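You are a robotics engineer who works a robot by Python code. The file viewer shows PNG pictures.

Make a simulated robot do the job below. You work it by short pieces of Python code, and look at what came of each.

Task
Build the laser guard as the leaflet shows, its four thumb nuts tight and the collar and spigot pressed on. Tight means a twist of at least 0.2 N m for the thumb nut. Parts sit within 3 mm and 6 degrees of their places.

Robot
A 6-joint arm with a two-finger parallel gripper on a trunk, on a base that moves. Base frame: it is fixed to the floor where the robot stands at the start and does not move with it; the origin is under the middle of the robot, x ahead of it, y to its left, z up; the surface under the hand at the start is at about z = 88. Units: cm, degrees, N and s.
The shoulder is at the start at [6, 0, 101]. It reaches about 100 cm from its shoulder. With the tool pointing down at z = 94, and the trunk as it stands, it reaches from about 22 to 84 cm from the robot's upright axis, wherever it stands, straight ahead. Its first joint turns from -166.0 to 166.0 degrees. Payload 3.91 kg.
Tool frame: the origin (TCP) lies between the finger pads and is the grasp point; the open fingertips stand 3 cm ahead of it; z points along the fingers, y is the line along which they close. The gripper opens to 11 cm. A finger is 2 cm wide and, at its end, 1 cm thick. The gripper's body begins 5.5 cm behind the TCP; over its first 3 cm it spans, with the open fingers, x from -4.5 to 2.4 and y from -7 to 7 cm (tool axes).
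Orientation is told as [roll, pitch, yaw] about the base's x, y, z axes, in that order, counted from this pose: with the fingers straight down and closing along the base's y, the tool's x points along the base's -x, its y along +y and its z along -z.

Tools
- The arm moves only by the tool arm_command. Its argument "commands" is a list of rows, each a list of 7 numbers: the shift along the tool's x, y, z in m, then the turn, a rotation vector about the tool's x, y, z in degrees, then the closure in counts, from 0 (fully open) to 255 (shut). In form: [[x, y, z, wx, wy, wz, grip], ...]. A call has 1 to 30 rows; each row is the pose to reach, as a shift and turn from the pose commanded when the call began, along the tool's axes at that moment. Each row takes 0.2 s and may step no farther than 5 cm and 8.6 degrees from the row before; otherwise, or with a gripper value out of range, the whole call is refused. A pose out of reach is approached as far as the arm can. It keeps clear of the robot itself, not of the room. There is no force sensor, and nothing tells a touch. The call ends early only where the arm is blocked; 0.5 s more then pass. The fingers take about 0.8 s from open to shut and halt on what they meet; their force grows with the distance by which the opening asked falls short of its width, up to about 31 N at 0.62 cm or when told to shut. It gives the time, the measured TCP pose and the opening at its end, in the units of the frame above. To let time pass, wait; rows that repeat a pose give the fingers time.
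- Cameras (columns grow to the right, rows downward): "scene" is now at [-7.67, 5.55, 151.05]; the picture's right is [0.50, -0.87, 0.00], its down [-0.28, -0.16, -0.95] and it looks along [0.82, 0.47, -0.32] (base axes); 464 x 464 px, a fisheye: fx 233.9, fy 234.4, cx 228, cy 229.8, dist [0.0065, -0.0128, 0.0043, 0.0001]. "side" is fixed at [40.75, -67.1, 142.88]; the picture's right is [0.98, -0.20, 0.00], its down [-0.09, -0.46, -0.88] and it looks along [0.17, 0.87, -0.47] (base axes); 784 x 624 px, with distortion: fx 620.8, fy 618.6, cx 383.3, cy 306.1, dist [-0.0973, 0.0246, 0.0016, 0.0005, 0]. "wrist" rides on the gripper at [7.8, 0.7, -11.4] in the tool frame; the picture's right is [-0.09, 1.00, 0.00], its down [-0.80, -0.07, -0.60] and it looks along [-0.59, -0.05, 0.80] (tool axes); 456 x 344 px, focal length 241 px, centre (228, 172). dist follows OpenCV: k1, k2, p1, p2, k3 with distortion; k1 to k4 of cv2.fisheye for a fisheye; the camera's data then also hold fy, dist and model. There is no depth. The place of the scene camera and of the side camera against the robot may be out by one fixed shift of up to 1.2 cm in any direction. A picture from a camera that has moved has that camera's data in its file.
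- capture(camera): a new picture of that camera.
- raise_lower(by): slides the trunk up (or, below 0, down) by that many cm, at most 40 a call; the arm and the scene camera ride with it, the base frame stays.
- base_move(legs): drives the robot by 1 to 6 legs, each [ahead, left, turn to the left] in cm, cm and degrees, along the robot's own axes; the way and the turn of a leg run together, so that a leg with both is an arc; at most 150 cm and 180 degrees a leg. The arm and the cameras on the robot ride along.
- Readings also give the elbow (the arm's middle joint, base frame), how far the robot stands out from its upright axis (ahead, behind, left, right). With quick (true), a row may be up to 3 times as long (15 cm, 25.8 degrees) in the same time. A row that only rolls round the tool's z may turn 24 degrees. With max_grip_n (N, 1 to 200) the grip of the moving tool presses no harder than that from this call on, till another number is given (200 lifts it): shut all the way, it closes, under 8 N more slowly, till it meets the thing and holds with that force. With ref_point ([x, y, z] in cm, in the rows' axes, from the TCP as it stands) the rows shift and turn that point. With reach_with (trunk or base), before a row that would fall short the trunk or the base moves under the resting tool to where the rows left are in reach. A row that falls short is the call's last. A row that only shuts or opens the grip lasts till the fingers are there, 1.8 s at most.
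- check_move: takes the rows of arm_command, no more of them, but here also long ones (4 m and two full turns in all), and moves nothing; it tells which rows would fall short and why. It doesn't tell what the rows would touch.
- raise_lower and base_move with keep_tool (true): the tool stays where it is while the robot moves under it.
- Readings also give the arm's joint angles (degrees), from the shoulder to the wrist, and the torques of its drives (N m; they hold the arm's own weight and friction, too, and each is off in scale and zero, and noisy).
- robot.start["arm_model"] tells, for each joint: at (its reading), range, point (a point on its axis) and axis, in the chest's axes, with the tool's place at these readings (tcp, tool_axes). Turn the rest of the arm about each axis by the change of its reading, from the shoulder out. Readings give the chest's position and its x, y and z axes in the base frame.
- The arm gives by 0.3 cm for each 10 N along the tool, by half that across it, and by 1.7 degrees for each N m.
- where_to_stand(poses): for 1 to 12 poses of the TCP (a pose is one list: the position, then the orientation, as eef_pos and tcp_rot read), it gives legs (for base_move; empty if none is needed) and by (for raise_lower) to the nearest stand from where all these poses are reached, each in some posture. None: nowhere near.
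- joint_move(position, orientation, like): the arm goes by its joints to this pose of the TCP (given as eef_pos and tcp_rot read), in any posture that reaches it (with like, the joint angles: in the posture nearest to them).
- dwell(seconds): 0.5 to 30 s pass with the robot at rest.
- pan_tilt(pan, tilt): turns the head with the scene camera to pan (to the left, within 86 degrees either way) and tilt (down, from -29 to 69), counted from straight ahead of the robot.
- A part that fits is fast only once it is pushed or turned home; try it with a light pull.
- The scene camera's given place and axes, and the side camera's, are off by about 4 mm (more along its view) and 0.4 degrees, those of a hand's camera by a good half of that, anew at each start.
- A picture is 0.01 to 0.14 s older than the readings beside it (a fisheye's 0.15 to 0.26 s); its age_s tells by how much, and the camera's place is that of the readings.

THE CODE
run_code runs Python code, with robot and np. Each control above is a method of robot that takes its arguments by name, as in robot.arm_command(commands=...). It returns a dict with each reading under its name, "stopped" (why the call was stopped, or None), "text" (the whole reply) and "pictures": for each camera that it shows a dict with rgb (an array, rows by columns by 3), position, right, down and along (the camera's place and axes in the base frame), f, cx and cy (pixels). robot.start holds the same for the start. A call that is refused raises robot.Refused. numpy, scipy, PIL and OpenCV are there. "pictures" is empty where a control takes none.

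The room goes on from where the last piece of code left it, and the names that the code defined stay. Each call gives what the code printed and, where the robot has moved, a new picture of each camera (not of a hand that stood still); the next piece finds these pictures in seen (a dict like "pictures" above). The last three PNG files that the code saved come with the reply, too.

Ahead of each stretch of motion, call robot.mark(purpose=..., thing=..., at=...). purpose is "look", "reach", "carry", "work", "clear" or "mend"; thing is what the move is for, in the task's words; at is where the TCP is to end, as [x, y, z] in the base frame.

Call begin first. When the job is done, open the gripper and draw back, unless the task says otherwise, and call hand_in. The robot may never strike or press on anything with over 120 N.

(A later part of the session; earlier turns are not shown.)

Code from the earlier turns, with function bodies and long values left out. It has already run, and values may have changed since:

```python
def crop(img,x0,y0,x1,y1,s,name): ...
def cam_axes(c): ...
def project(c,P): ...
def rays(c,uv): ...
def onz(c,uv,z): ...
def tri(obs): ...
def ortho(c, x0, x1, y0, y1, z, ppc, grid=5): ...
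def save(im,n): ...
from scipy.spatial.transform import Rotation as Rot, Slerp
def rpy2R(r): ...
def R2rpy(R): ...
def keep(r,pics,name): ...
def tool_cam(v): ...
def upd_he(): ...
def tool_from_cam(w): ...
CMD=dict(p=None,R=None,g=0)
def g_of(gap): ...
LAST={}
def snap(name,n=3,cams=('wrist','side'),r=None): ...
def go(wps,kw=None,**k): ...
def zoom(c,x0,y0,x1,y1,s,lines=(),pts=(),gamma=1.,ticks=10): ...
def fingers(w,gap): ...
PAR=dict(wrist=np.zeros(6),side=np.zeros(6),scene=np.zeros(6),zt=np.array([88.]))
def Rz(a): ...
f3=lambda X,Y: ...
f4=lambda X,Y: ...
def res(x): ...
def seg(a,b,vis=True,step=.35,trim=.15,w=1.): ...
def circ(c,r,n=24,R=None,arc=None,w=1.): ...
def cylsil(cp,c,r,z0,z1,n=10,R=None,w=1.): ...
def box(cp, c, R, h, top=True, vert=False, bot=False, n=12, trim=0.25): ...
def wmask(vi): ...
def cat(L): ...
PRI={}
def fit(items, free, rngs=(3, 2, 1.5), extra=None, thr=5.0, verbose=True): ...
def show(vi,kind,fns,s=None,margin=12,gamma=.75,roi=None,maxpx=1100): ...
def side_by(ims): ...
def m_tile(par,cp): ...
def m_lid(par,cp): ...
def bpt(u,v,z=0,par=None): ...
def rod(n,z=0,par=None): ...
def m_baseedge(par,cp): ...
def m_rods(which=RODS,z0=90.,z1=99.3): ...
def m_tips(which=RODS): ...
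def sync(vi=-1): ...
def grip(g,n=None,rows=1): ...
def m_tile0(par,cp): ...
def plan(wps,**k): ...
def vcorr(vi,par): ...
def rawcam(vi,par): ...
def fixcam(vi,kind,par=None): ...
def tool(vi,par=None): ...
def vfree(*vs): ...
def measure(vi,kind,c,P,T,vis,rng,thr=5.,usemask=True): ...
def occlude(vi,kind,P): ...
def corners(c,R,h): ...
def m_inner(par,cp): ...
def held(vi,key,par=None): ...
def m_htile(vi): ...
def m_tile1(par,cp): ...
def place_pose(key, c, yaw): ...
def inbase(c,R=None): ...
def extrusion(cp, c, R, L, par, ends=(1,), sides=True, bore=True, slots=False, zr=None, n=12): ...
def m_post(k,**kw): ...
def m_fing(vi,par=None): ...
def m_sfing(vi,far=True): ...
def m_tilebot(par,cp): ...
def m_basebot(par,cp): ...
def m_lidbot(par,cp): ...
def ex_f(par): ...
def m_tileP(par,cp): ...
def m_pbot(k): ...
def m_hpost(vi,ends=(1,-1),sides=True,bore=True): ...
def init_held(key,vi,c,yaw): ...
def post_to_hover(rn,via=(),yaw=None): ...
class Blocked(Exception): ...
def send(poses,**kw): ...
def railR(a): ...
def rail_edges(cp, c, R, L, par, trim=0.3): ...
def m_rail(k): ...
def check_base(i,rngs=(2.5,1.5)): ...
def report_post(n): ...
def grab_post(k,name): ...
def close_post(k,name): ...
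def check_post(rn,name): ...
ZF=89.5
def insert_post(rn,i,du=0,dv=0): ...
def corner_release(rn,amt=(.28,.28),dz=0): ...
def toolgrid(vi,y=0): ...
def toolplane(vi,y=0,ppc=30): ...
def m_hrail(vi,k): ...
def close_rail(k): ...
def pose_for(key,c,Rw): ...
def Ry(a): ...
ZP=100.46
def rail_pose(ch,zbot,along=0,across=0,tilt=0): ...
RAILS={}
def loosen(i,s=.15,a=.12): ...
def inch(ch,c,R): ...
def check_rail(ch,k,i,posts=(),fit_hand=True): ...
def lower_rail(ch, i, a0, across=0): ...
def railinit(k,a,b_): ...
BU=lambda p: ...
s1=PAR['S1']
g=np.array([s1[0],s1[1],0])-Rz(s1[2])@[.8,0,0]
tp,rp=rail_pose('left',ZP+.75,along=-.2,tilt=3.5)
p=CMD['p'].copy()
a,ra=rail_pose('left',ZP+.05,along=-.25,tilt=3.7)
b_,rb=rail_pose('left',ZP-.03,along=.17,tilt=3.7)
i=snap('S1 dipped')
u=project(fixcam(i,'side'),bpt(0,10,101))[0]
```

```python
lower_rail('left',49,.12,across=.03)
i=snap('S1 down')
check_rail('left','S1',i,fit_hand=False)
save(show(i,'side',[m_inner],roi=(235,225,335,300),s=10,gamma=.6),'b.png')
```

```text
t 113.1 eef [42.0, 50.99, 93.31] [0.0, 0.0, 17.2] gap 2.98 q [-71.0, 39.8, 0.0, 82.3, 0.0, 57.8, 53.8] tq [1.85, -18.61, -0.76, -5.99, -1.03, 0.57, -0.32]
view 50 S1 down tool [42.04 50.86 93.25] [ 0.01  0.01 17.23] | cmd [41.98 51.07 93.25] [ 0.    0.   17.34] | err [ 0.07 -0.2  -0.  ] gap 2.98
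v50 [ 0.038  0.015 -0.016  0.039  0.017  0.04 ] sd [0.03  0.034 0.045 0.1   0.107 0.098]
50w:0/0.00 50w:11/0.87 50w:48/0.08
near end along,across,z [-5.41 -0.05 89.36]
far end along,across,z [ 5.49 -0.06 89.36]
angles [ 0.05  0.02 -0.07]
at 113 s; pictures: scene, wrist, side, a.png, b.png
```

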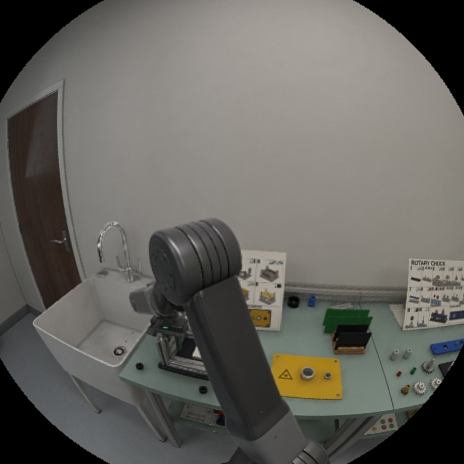

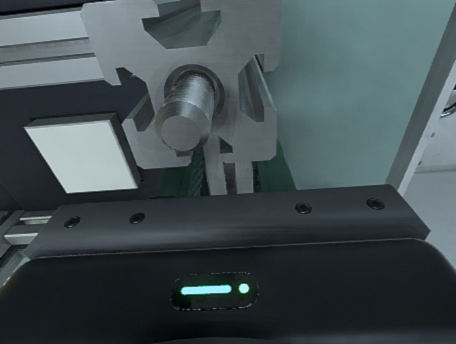

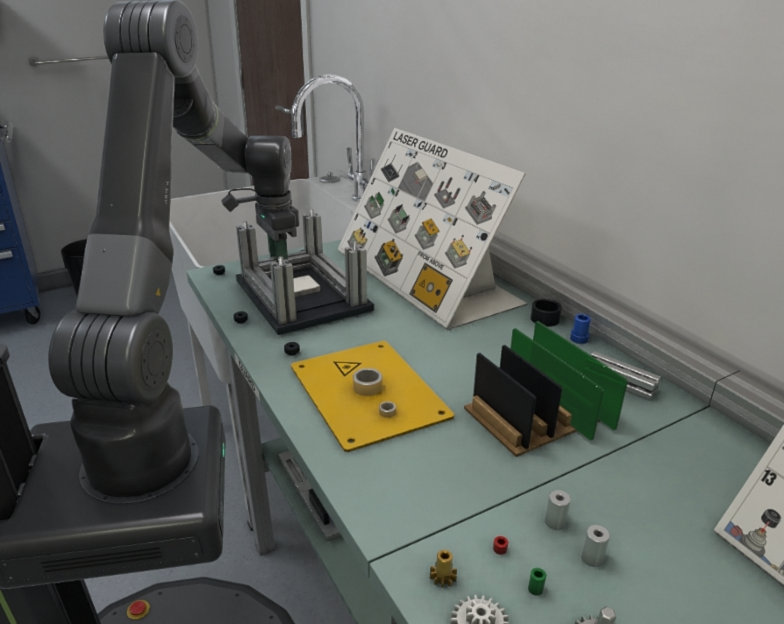

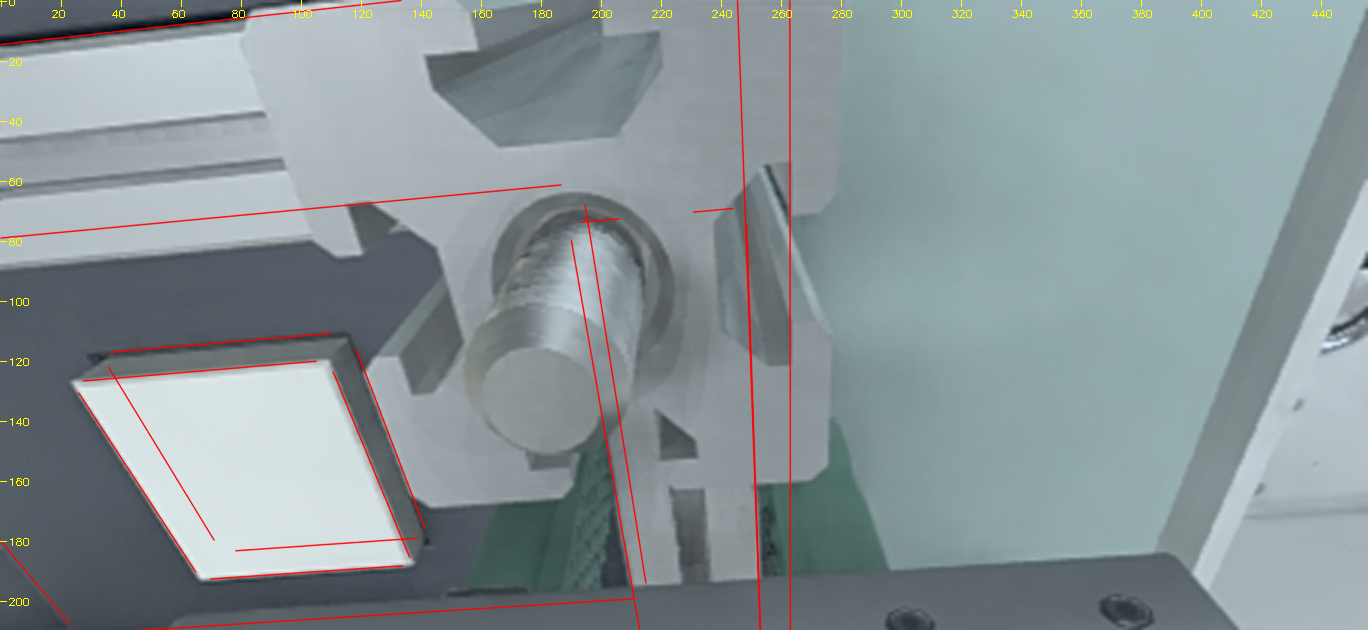

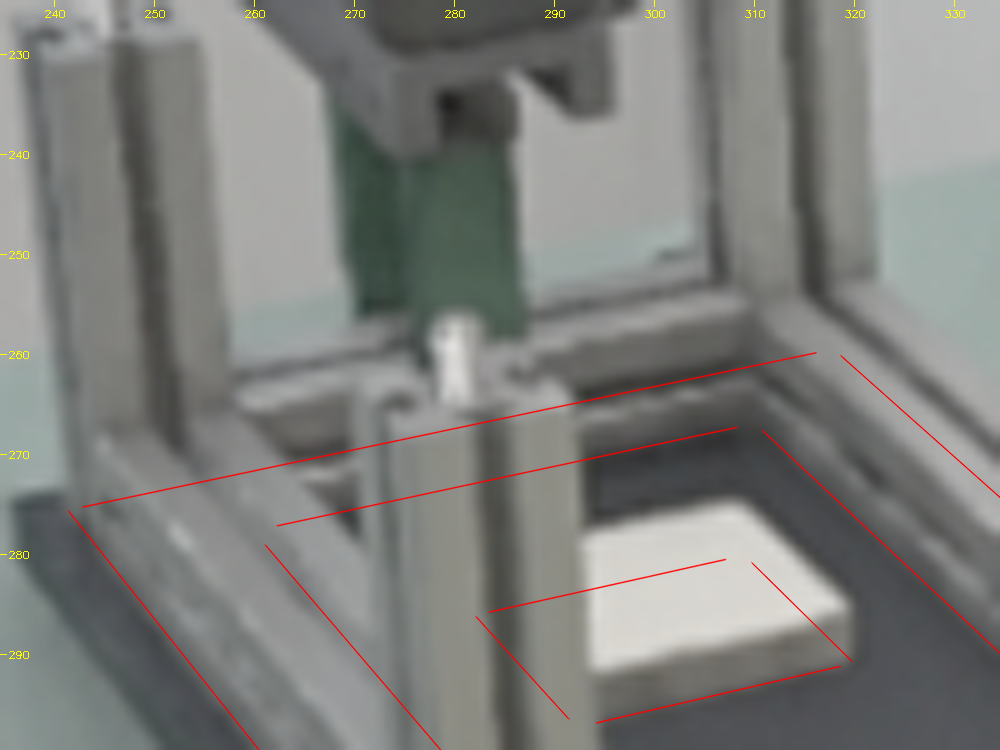

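```python
robot.mark(purpose='clear',thing='short rail',at=[42,51,106])
grip(g_of(4.8)); i=snap('S1 released',n=2)
PAR['S1'][:4]=[*bpt(0,10)[:2],17.2,92.48]; RAILS['left']='S1'
railinit('S2',np.array([88.4,6.7,0]),np.array([95.0,-2.2,0])); PAR['S2'][4]=10.9
fit([(31,'wrist',m_rail('S2')),(i,'side',m_rail('S2'))],dict(S2=[0,1,2]),rngs=(2,1.5))
save(side_by([show(i,'side',[m_rail('S2')],s=7),show(31,'wrist',[m_rail('S2')],s=7)]),'c.png')
sync(i); p=CMD['p'].copy(); s2=PAR['S2']; g=np.array([s2[0],s2[1],0])-Rz(s2[2])@[.8,0,0]
robot.mark(purpose='reach',thing='short rail',at=[g[0],g[1],91.7])
go([([p[0],p[1],107.5],None,None,16),([68,20,107],-15,g_of(5.2)),(g+[-1,0,104.5],s2[2],None),(g+[0,0,97.5],s2[2],None,10)],blend=[1.8,8,3])
i=snap('S2 hover')
fit([(i,'wrist',m_rail('S2'))],dict(S2=[0,1,2]),rngs=(4,2,1.5))
print((np.array([*PAR['S2'][:2],PAR['S2'][3]])-tool(i)[0])@tool(i)[1])
save(show(i,'wrist',[m_rail('S2')],roi=(0,0,456,215),s=3),'a.png')
save(zoom(fixcam(i,'side'),225,205,385,340,7,gamma=.7),'b.png')
```

```text
t 113.9 eef [41.97, 50.95, 93.35] [0.1, 0.0, 17.3] gap 4.74 q [-71.0, 39.8, 0.0, 82.3, 0.0, 57.9, 53.9] tq [2.1, -18.04, -0.81, -5.64, -0.9, 0.62, -0.34]
view 51 S1 released tool [42.02 50.82 93.29] [-0.05  0.03 17.24] | cmd [41.98 51.07 93.25] [ 0.    0.   17.34] | err [ 0.04 -0.24  0.04] gap 4.74
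S2 [ 91.7    2.25 -53.44  90.88  11.08]
S2 [ 91.938   2.227 -53.406  90.88   10.9  ] sd [0.028 0.026 0.517]
31w:0/0.00 51s:35/0.13
t 120.0 eef [91.31, 2.89, 97.67] [0.2, -0.2, -53.3] gap 5.16 q [-4.2, 62.6, 0.0, 30.5, -0.1, 86.5, 57.5] tq [2.01, -27.06, -0.84, -7.95, -1.12, 0.65, -0.31]
view 52 S2 hover tool [91.35  2.78 97.57] [  0.16  -0.2  -53.28] | cmd [91.46  2.87 97.5 ] [  0.     0.   -53.41] | err [-0.11 -0.09  0.07] gap 5.16
S2 [ 91.832   2.129 -53.831  90.88   10.9  ] sd [0.008 0.008 0.137]
52w:54/0.23
[-0.78183717 -0.02376985  6.6898632 ]
at 120 s; pictures: scene, wrist, side, c.png, a.png, b.png
```

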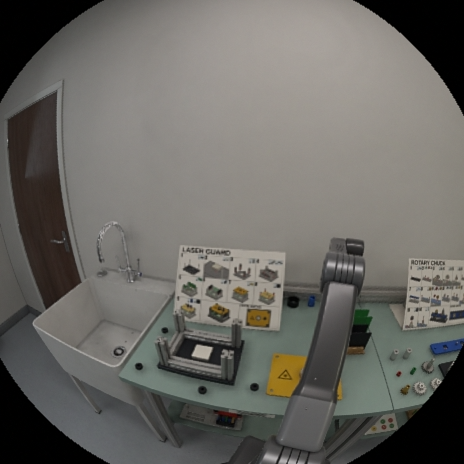

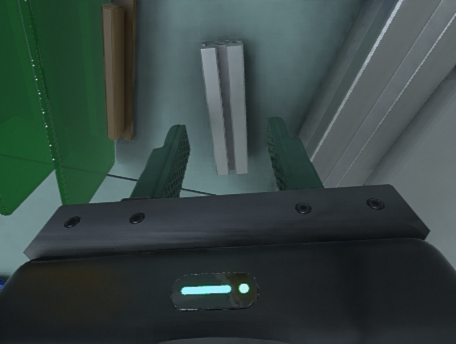

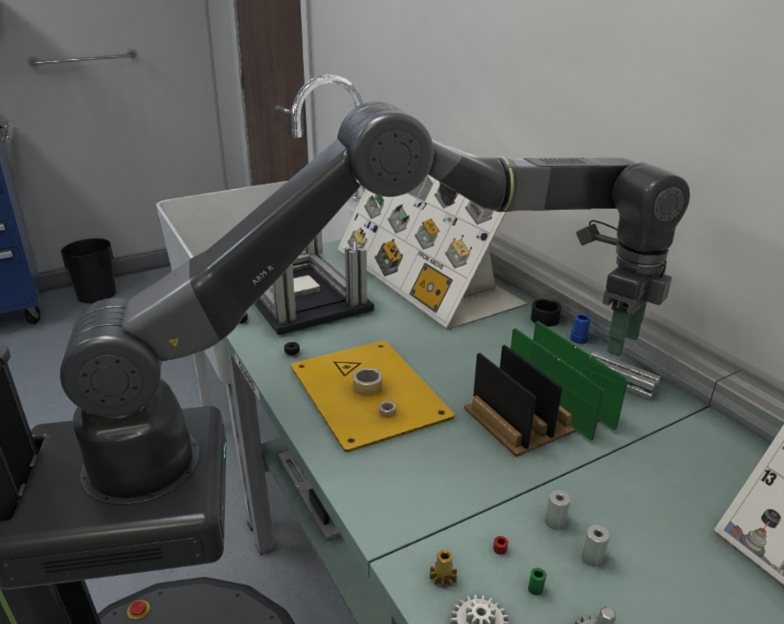

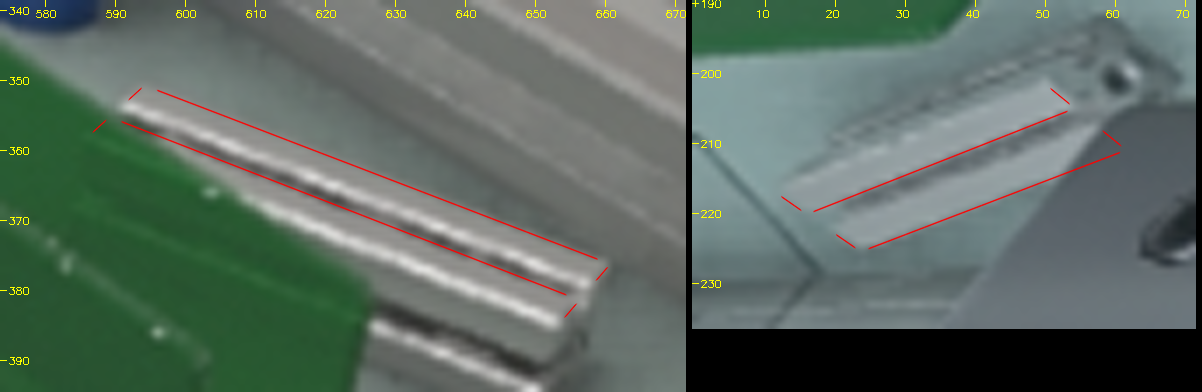

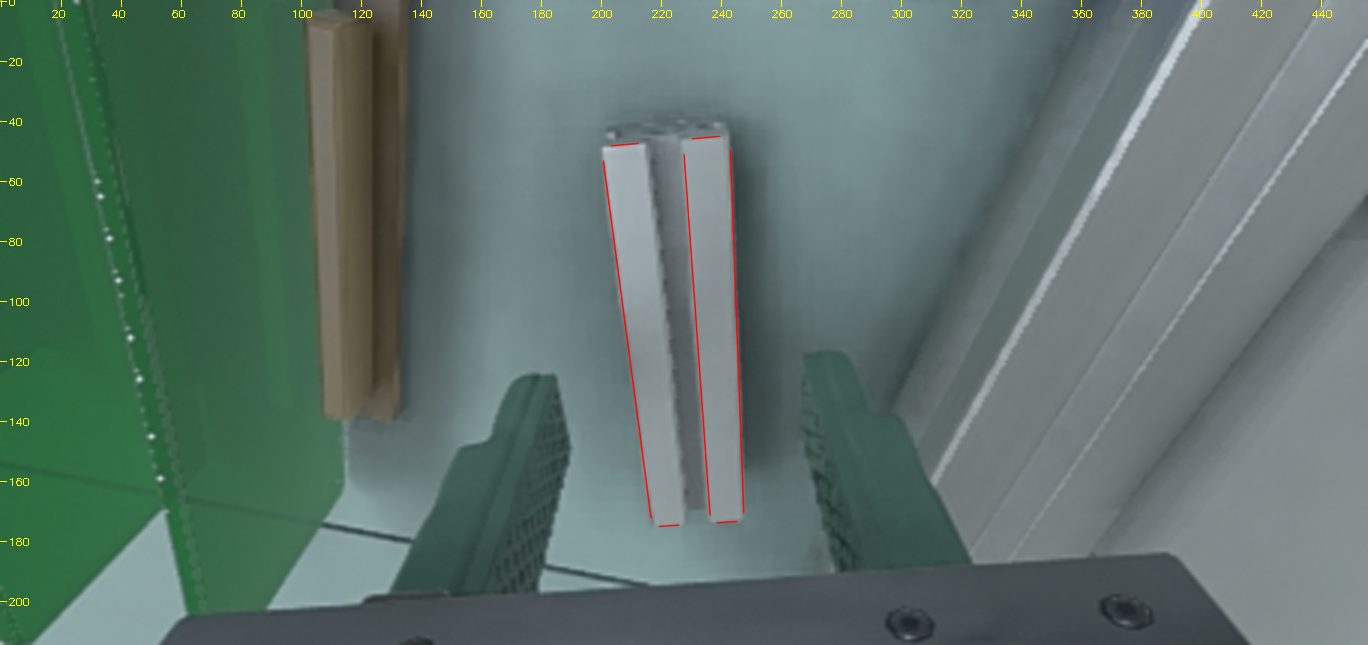

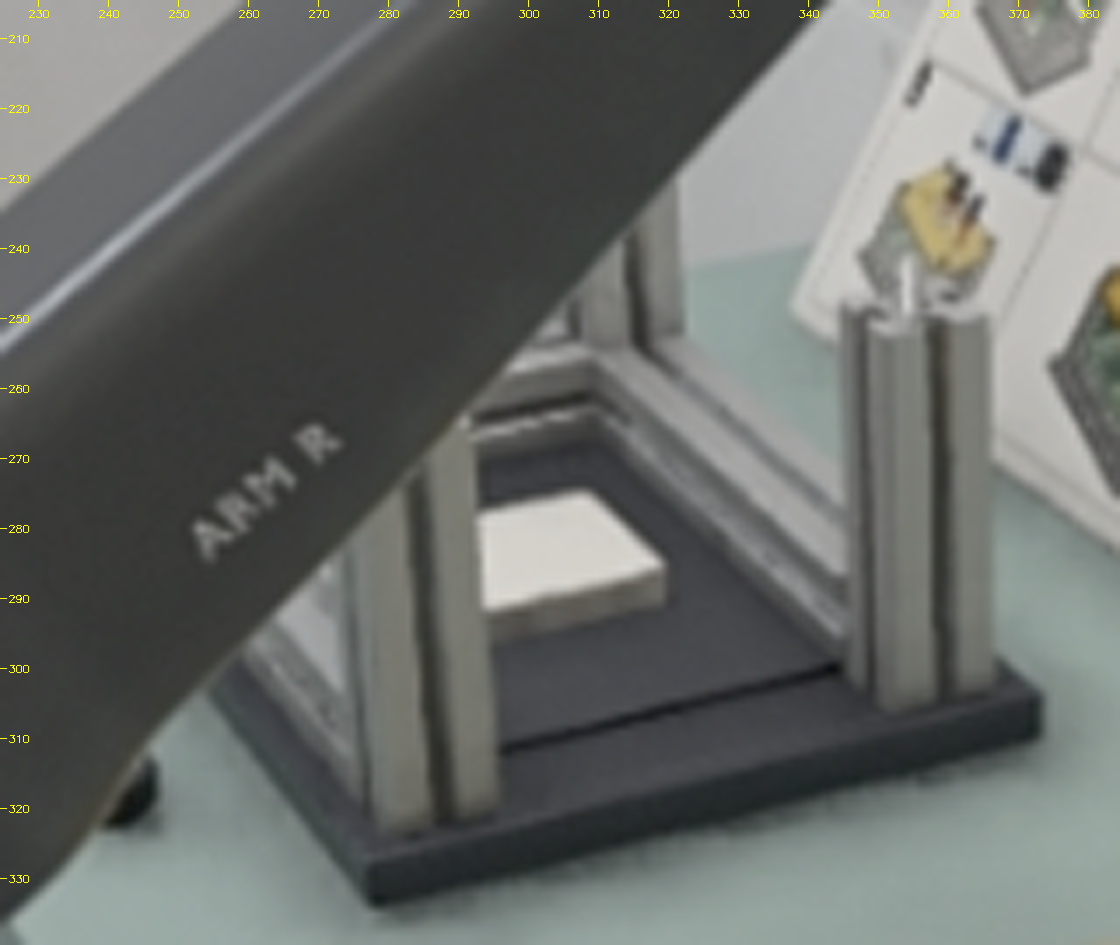

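```python
sync(52); s2=PAR['S2']; g=np.array([s2[0],s2[1],0])-Rz(s2[2])@[.8,0,0]
go([(g+[0,0,91.75],s2[2],None)],v=7)
i=close_rail('S2'); print(PAR['h_rail'])
PAR['h_rail'][[1,3,5]]=[0,0,.1]; PAR['h_rail'][2]=(PAR['h_rail'][2]+LAST['r']['eef_pos'][2]-90.88)/2
tp,rp=rail_pose('right',ZP+.75,along=-.2,tilt=3.5); print(tp,rp)
robot.mark(purpose='carry',thing='short rail',at=list(rail_pose('right',ZF)[0].round(1)))
p=CMD['p'].copy()
go([(p+[0,0,12.5],None,None,14),([72,13,107],-20,None),(tp+[0,0,3.2],rp,None),(tp,rp,None,4)],blend=[2,8,1.5],w=38)
i=snap('S2 over channel')
check_rail('right','S2',i,posts=['NR'],fit_hand=False)
save(zoom(fixcam(i,'wrist'),170,25,270,85,12,gamma=.9),'b.png')
u=project(fixcam(i,'side'),bpt(0,-10,101))[0]
save(zoom(fixcam(i,'side'),u[0]-55,u[1]-35,u[0]+55,u[1]+25,12,gamma=.8),'c.png')
```

```text
t 121.5 eef [91.36, 2.92, 91.9] [0.0, 0.2, -54.0] gap 5.16 q [-4.1, 65.4, 0.0, 34.3, 0.2, 80.3, 58.3] tq [1.63, -27.58, -0.75, -7.22, -1.18, 0.52, -0.33]
t 122.5 eef [91.35, 2.92, 91.86] [-0.1, 0.2, -54.0] gap 2.98 q [-4.1, 65.4, 0.0, 34.2, 0.2, 80.4, 58.3] tq [1.29, -28.22, -0.69, -7.57, -0.97, 0.65, -0.3]
view 53 S2 gripped tool [91.28  2.78 91.71] [ -0.03   0.24 -54.13] | cmd [91.36  2.77 91.75] [  0.     0.   -53.83] | err [-0.08  0.   -0.04] gap 2.98
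h_rail [-0.78   0.043  0.847 -0.001 -0.228 -0.413] sd [0.011 0.014 0.039 0.1   0.242 0.181]
53w:21/0.05
[-0.78037601  0.0429353   0.84674225 -0.00142637 -0.22825571 -0.41334915]
[ 48.13888151  31.82410748 105.16658596] [ 0.00631702  3.72825026 17.33703982]
t 127.8 eef [48.21, 32.05, 105.36] [0.2, 3.8, 16.9] gap 2.98 q [-51.9, 18.6, 0.0, 91.8, 2.5, 72.6, 34.3] tq [2.36, -11.21, -0.63, -7.09, -1.05, 0.6, -0.35]
view 54 S2 over channel tool [ 48.14  32.09 105.42] [ 0.28  3.81 16.8 ] | cmd [ 48.14  31.82 105.17] [ 0.01  3.73 17.34] | err [-0.    0.26  0.25] gap 2.98
v54 [ 0.02  -0.05  -0.119  0.032 -0.014  0.007] sd [0.054 0.033 0.046 0.087 0.107 0.094]
54w:1/0.05 54w:24/0.29 54w:48/0.14 54w:11/0.20
near end along,across,z [ -5.56   0.27 101.69]
far end along,across,z [  5.32   0.17 101.01]
angles [ 0.3   3.56 -0.53]
at 128 s; pictures: scene, wrist, side, a.png, b.png, c.png
```

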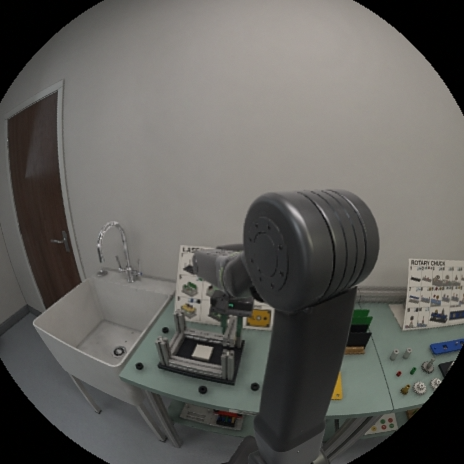

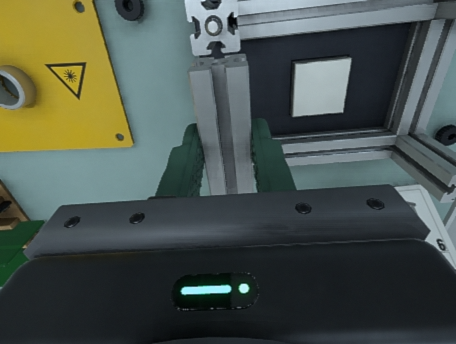

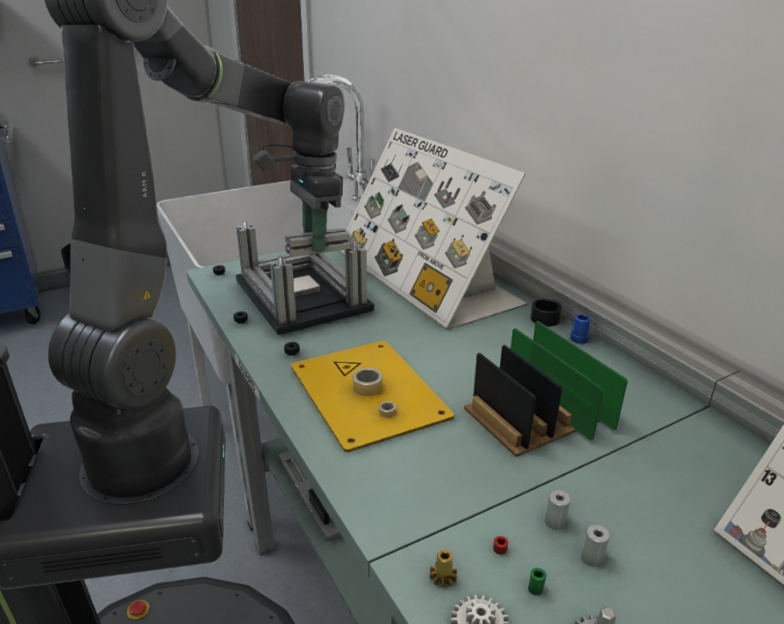

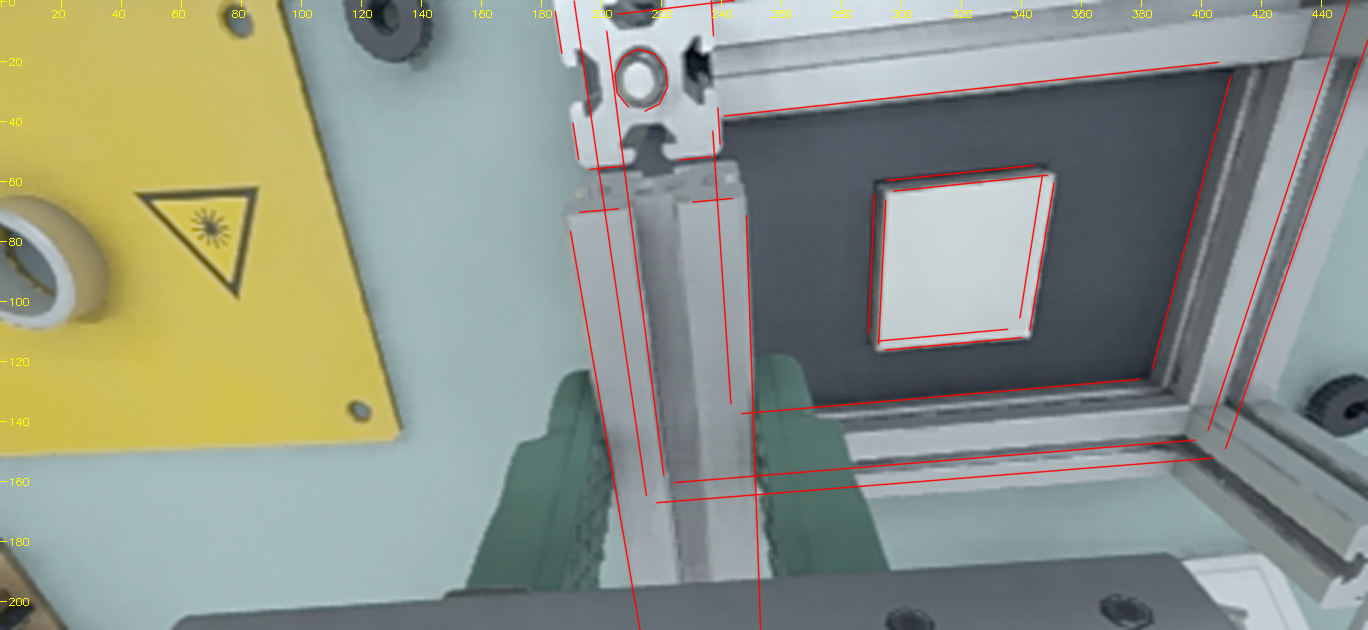

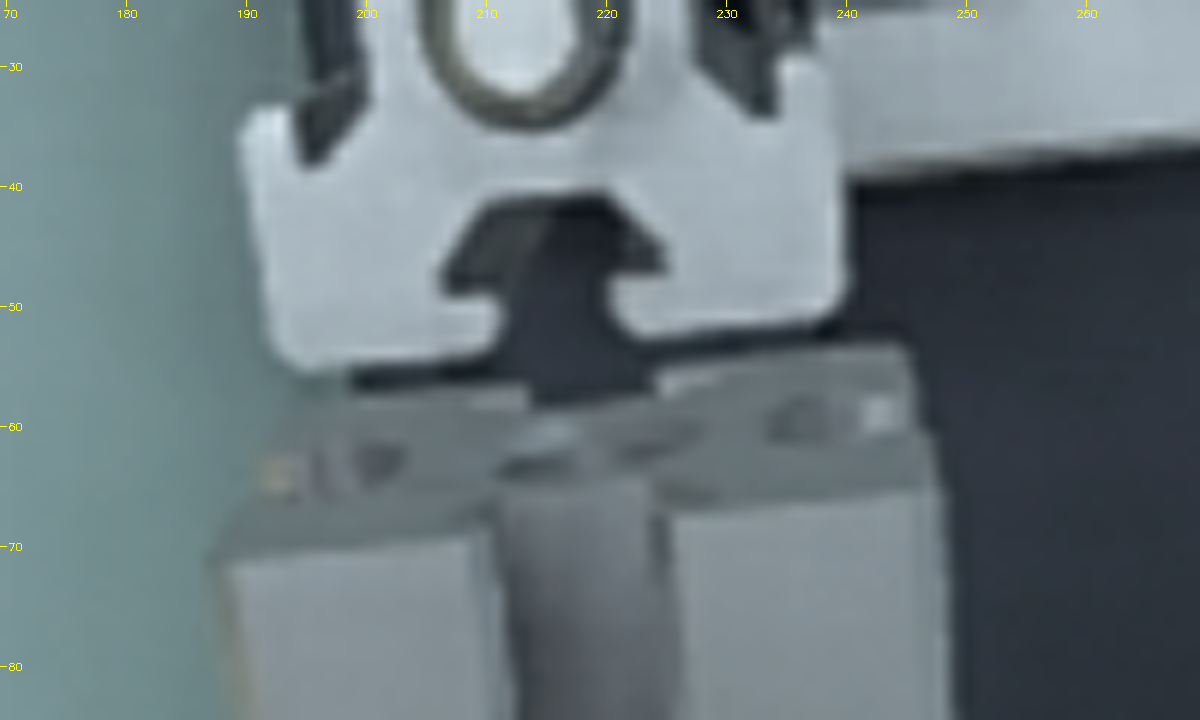

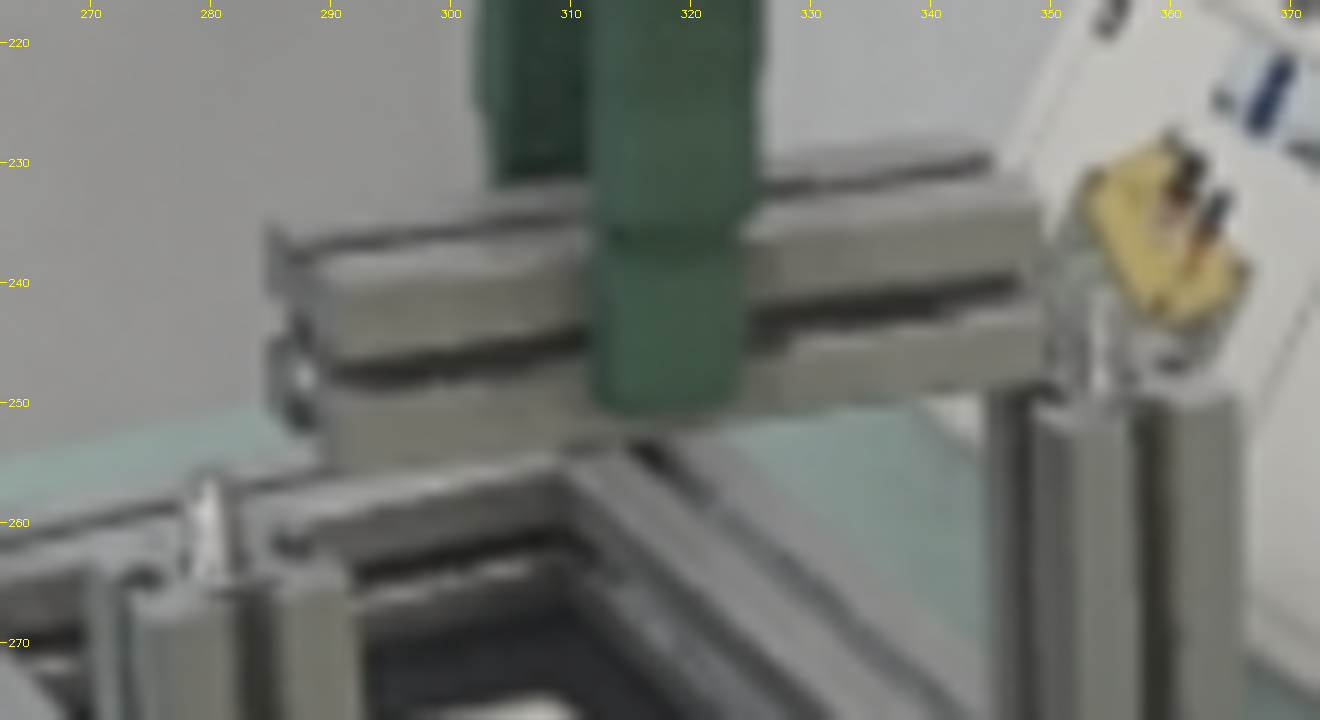

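```python
def halfsync(i,k=.6):
    p,R=tool(i); CMD['p']=CMD['p']+k*(p-CMD['p']); CMD['p'][2]=p[2]
    CMD['R']=Rot.from_rotvec(.8*Rot.from_matrix(R@CMD['R'].T).as_rotvec()).as_matrix()@CMD['R']
PAR['h_rail'][4]=0
halfsync(54)
a,ra=rail_pose('right',ZP+.05,along=-.25,tilt=3.7); b_,rb=rail_pose('right',ZP-.03,along=.15,tilt=3.7)
go([(a,ra,None),(b_,rb,None)],v=1.6,blend=.1)
i=snap('S2 dipped')
check_rail('right','S2',i,posts=['NR'],fit_hand=False)
save(zoom(fixcam(i,'wrist'),170,25,270,85,12,gamma=.9),'b.png')
save(zoom(fixcam(i,'side'),u[0]-55,u[1]-35,u[0]+55,u[1]+25,12,gamma=.8),'c.png')
```

```text
t 128.9 eef [48.43, 31.96, 104.44] [0.0, 4.1, 17.4] gap 2.98 q [-51.5, 19.7, 0.0, 92.2, 2.6, 71.4, 33.4] tq [3.24, -11.25, -0.53, -9.0, -1.48, 0.15, -0.31]
view 55 S2 dipped tool [ 48.44  32.02 104.43] [ 0.03  4.09 17.22] | cmd [ 48.48  31.93 104.39] [ 0.01  3.7  17.34] | err [-0.04  0.09  0.04] gap 2.98
v55 [ 0.01  -0.026 -0.065  0.048  0.073  0.076] sd [0.028 0.032 0.047 0.09  0.086 0.075]
55w:1/0.28 55w:21/0.23 55w:48/0.12 55w:15/0.12
near end along,across,z [ -5.34   0.1  100.79]
far end along,across,z [  5.54   0.1  100.  ]
angles [ 0.09  4.15 -0.04]
at 129 s; pictures: scene, wrist, side, a.png, b.png, c.png
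```

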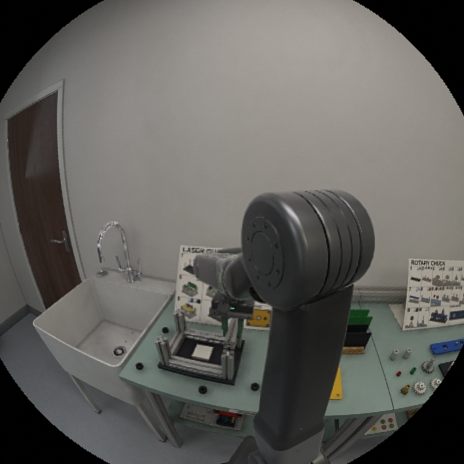

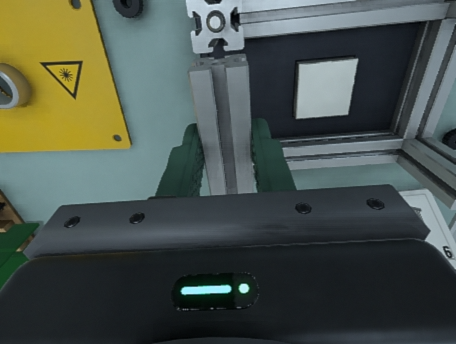

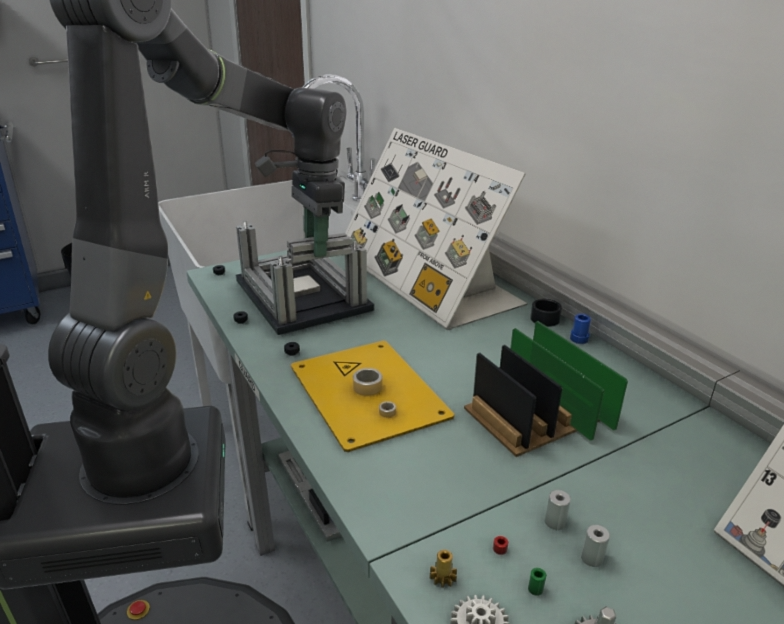

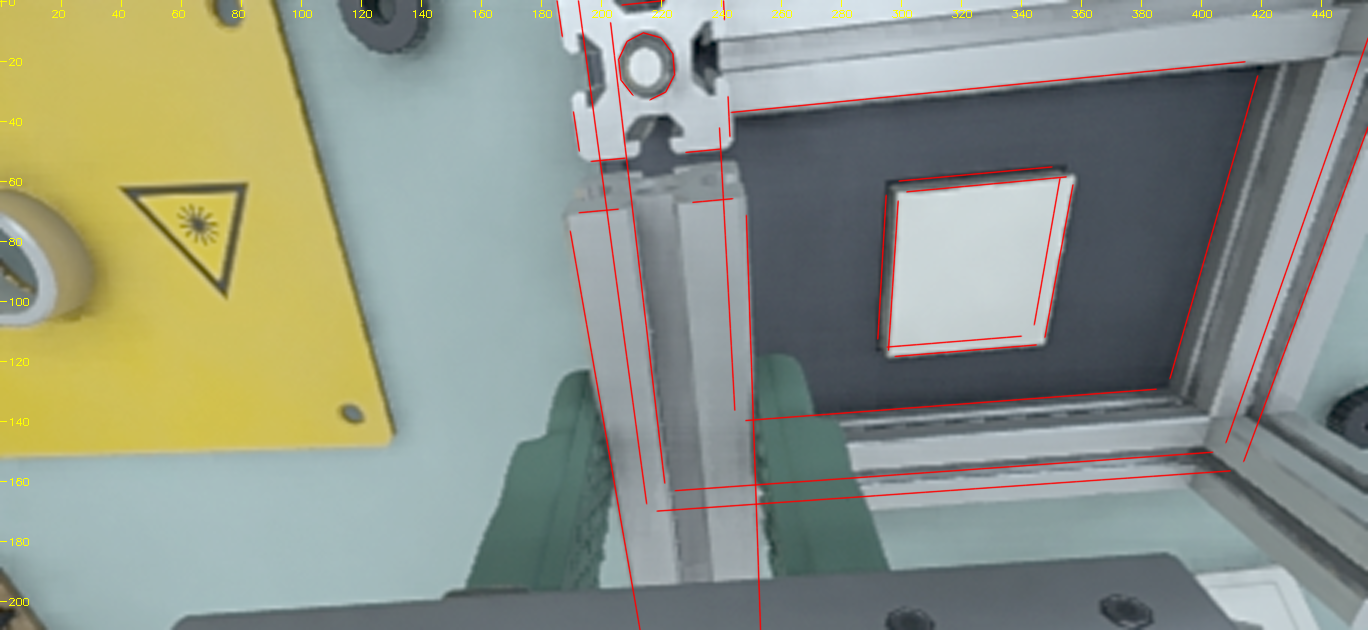

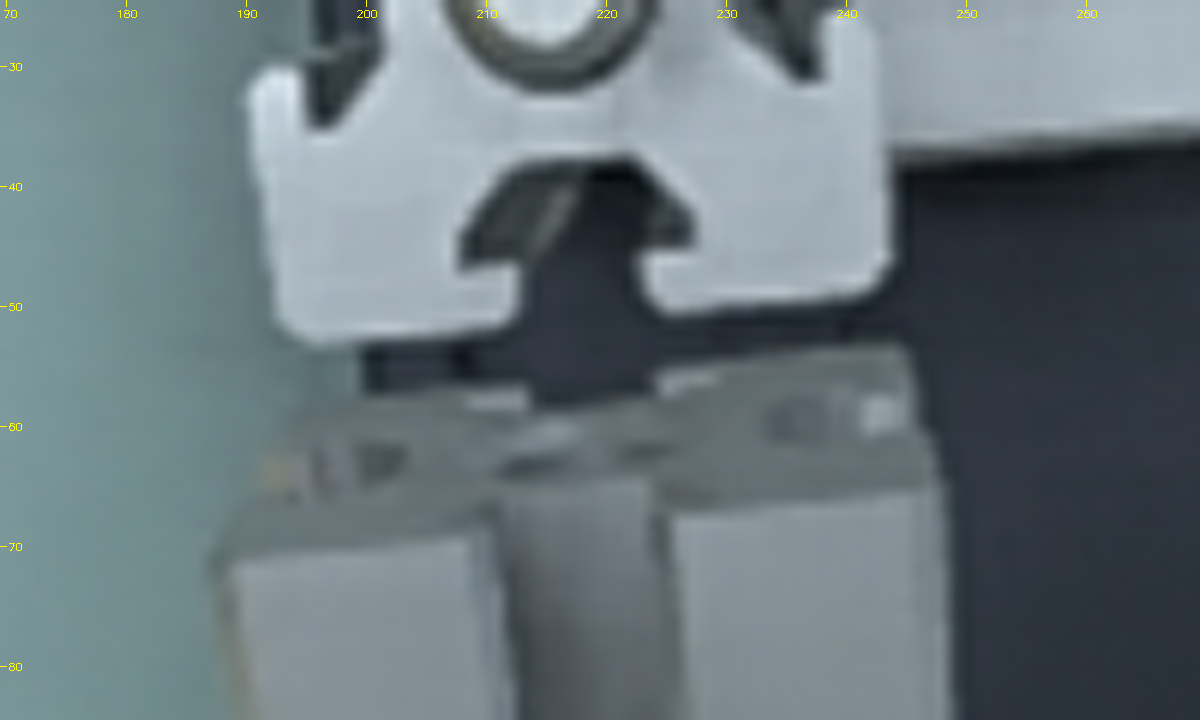

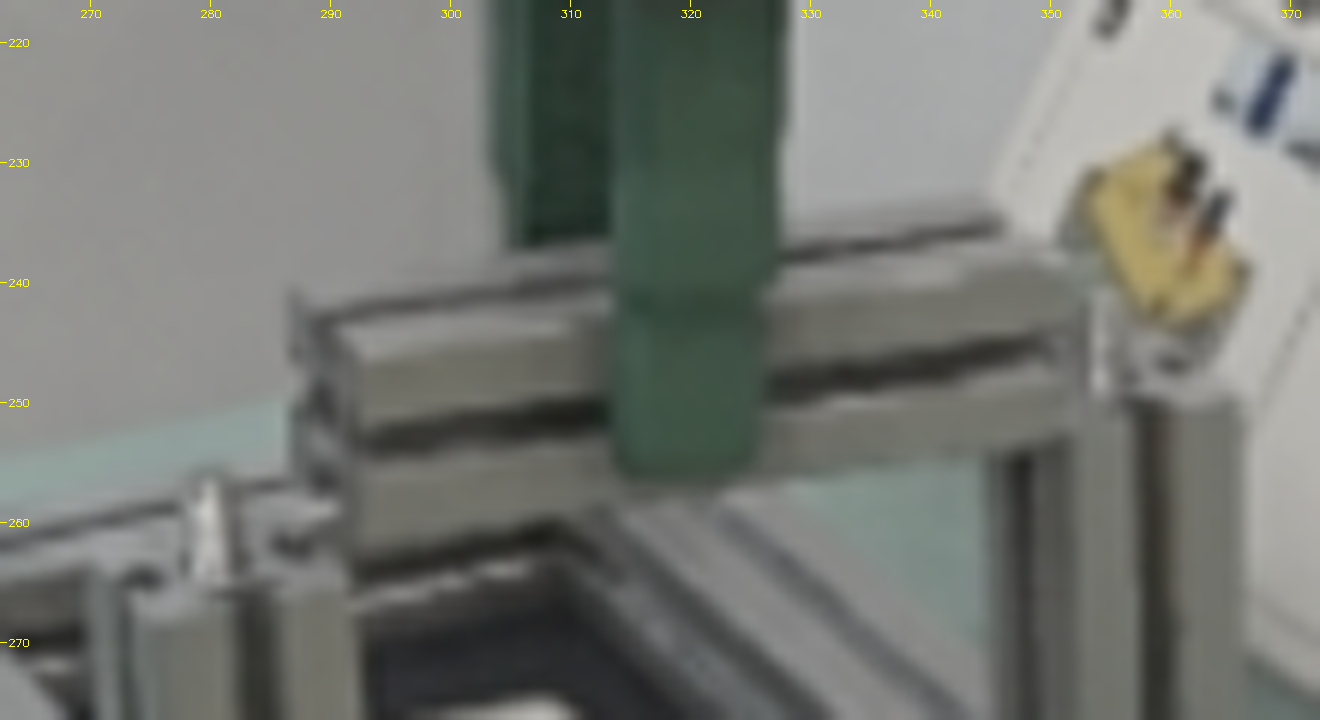

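```python
lower_rail('right',55,.08,across=-.02)
i=snap('S2 down')
check_rail('right','S2',i,fit_hand=False)
save(show(i,'side',[m_inner],roi=(265,265,385,340),s=10,gamma=.6),'b.png')
```

```text
t 132.1 eef [48.16, 31.88, 93.34] [-0.2, 0.2, 17.4] gap 2.98 q [-53.0, 28.0, 0.0, 103.1, 0.0, 49.0, 35.7] tq [2.15, -12.81, -0.7, -4.81, -1.11, 0.71, -0.33]
view 56 S2 down tool [48.12 31.95 93.31] [-0.17  0.09 17.48] | cmd [48.12 31.73 93.29] [ 0.    0.   17.34] | err [-0.    0.22  0.02] gap 2.98
v56 [ 0.06  -0.007  0.025 -0.028  0.008 -0.06 ] sd [0.033 0.027 0.041 0.107 0.101 0.094]
56w:0/0.00 56w:19/0.84 56w:48/0.07
near end along,across,z [-5.34  0.07 89.43]
far end along,across,z [ 5.56  0.08 89.41]
angles [-0.19  0.1   0.08]
at 132 s; pictures: scene, wrist, side, a.png, b.png
```

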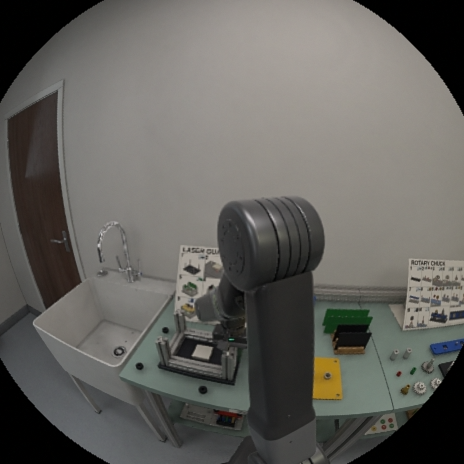

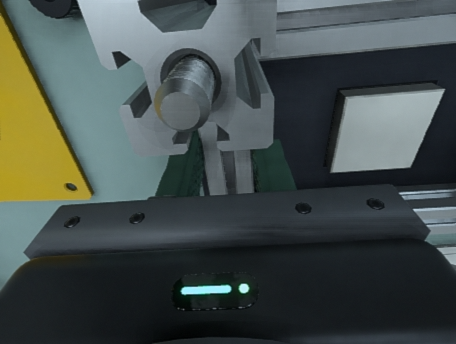

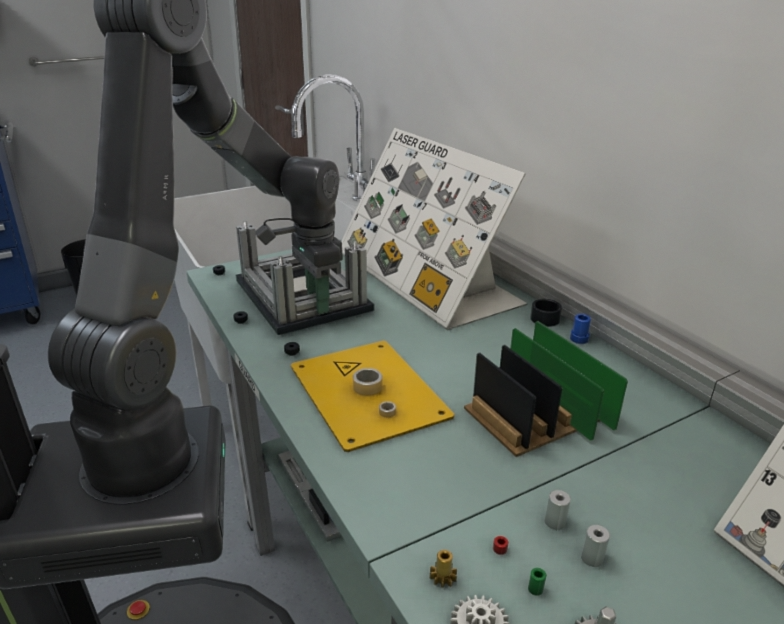

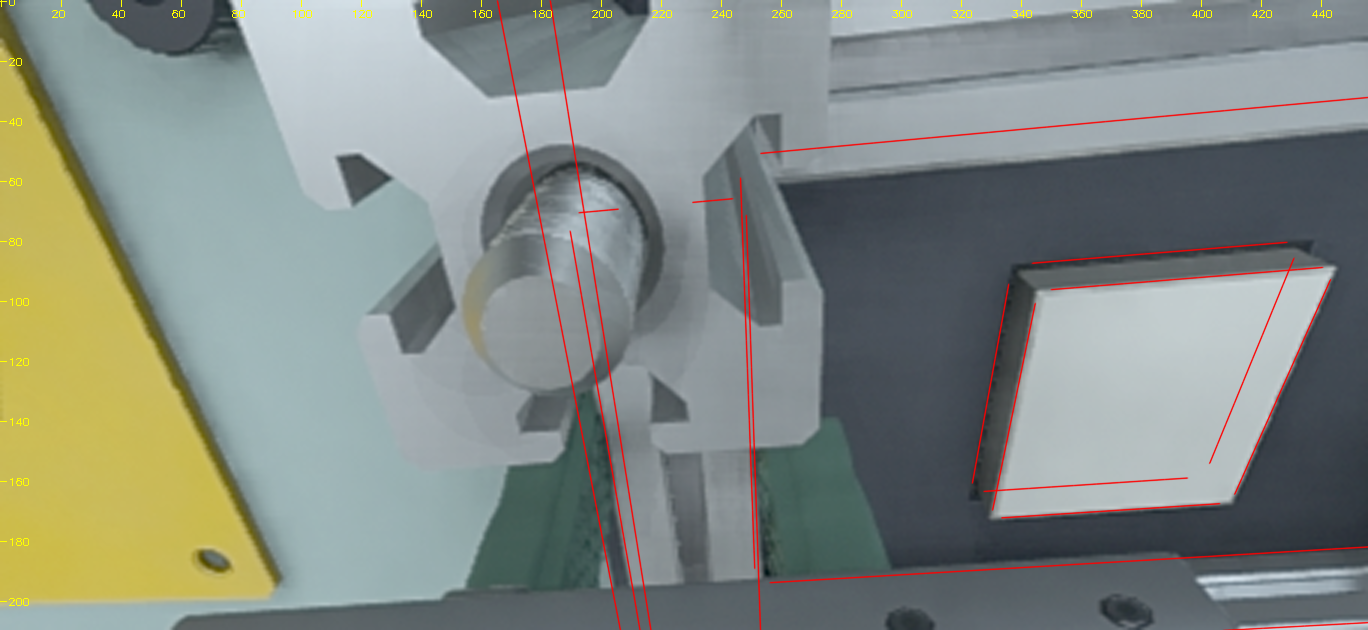

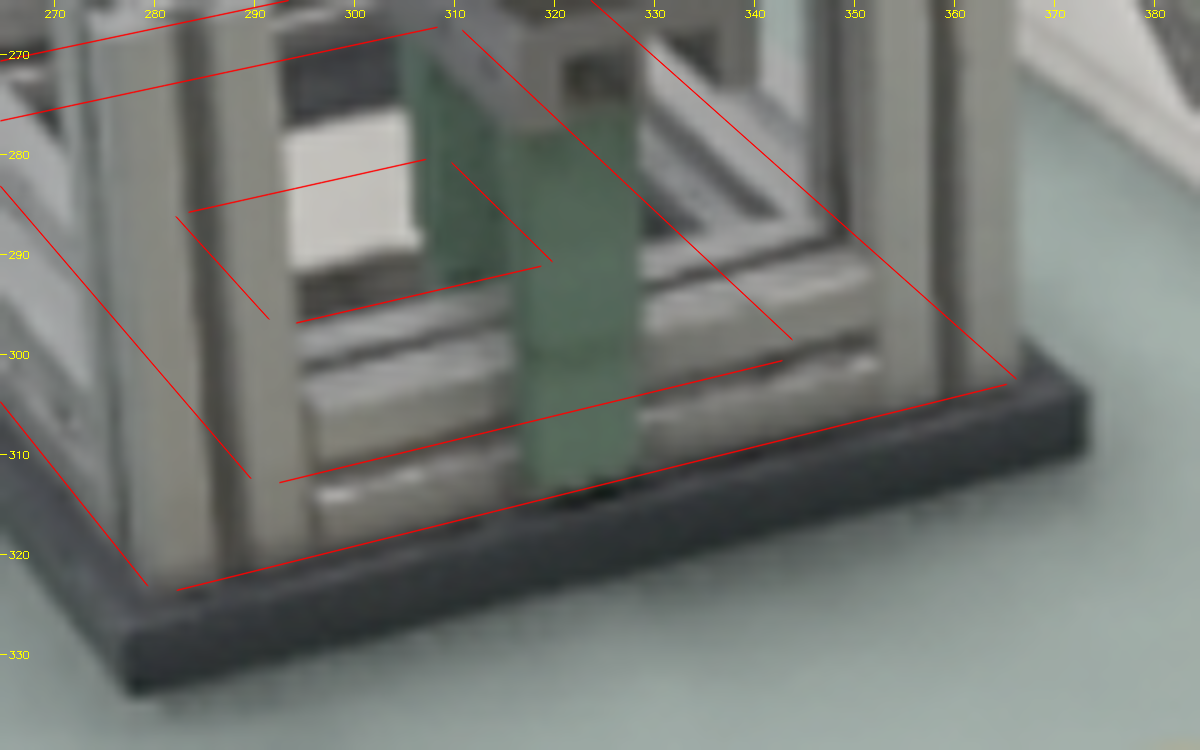

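```python
robot.mark(purpose='clear',thing='short rail',at=[48.1,31.9,106])
grip(g_of(4.8)); i=snap('S2 released',n=2)
PAR['S2'][:4]=[*bpt(0,-10)[:2],17.2,92.48]; RAILS['right']='S2'
# panel: x,y of the top edge's middle, yaw, top z, length, height, thickness, lean
PAR['G1']=np.array([77.98,-1.4,107.3,96.86,18.0,8.5,.55,0]); PAR['G2']=np.array([82.22,-.08,107.3,96.86,18.0,8.5,.55,0])
PAR['B1']=np.array([69.55,-4.04,107.0,96.86,12.0,8.5,.55,0]); PAR['B2']=np.array([73.72,-2.8,106.5,96.86,12.0,8.5,.55,0])
def Rx(a): return Rot.from_euler('x',a,degrees=True).as_matrix()
def panel_sil(cp,c,R,L,H,T,n=14,which=None):
    # outline of the plate; c is the middle of its top edge
    h=np.array([L/2,T/2,H/2]); c0=c-R[:,2]*H/2; q=(cp-c0)@R; out=[]; fv=lambda ax,s:s*q[ax]>h[ax]
    for ax in range(3):
        a1,a2=[k for k in range(3) if k!=ax]
        for s1 in(-1,1):
            for s2 in(-1,1):
                a=np.zeros(3);a[a1]=s1*(h[a1]-.03);a[a2]=s2*(h[a2]-.03);b_=a.copy();a[ax]=-h[ax];b_[ax]=h[ax]
                out.append(seg(c0+R@a,c0+R@b_,fv(a1,s1)!=fv(a2,s2),step=(n,3,8)[ax],trim=(.4,.15,.4)[ax]))
    return out
def m_panel(k):
    def f(par,cp):
        x,y,a,z,L,H,T,ln=par[k]; return panel_sil(cp,np.array([x,y,z]),Rz(a)@Rx(ln),L,H,T)
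    return f
sync(i); p=CMD['p'].copy(); P=PAR['G1']; g=np.array([P[0],P[1],0])-Rz(P[2])@[2.2,0,0]
robot.mark(purpose='reach',thing='green window',at=[g[0],g[1],96.9])
go([([p[0],p[1],107.5],None,None,16),([66,10,107],70,g_of(2.3)),(g+[0,0,105],P[2],None),(g+[0,0,101],P[2],None,8)],blend=[1.8,8,2],w=42)
i=snap('G1 hover')
save(show(i,'wrist',[m_panel(k) for k in('G1','G2','B1','B2')],roi=(60,0,400,210),s=4,gamma=.6),'a.png')
save(show(i,'side',[m_panel(k) for k in('G1','G2','B1','B2')],s=6,gamma=.6),'b.png')
save(zoom(fixcam(i,'side'),225,205,385,340,7,gamma=.7),'c.png')
```

```text
t 132.6 eef [48.15, 31.79, 93.35] [-0.2, 0.1, 17.4] gap 4.76 q [-52.9, 28.0, 0.0, 103.2, 0.0, 48.9, 35.7] tq [1.18, -12.64, -0.76, -4.52, -0.94, 0.65, -0.26]
view 57 S2 released tool [48.09 31.69 93.33] [-0.14  0.19 17.32] | cmd [48.12 31.73 93.29] [ 0.    0.   17.34] | err [-0.03 -0.04  0.04] gap 4.76
t 137.4 eef [78.98, -3.46, 100.83] [-0.1, -0.1, 107.5] gap 2.29 q [1.1, 43.8, 0.0, 61.0, 0.3, 75.1, -108.4] tq [1.69, -20.67, -0.54, -7.64, -1.13, 0.58, -0.29]
view 58 G1 hover tool [ 78.92  -3.3  100.83] [ -0.22  -0.24 107.39] | cmd [ 78.63  -3.5  101.  ] [  0.    0.  107.3] | err [ 0.29  0.2  -0.17] gap 2.29
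at 137 s; pictures: scene, wrist, side, a.png, b.png, c.png
```

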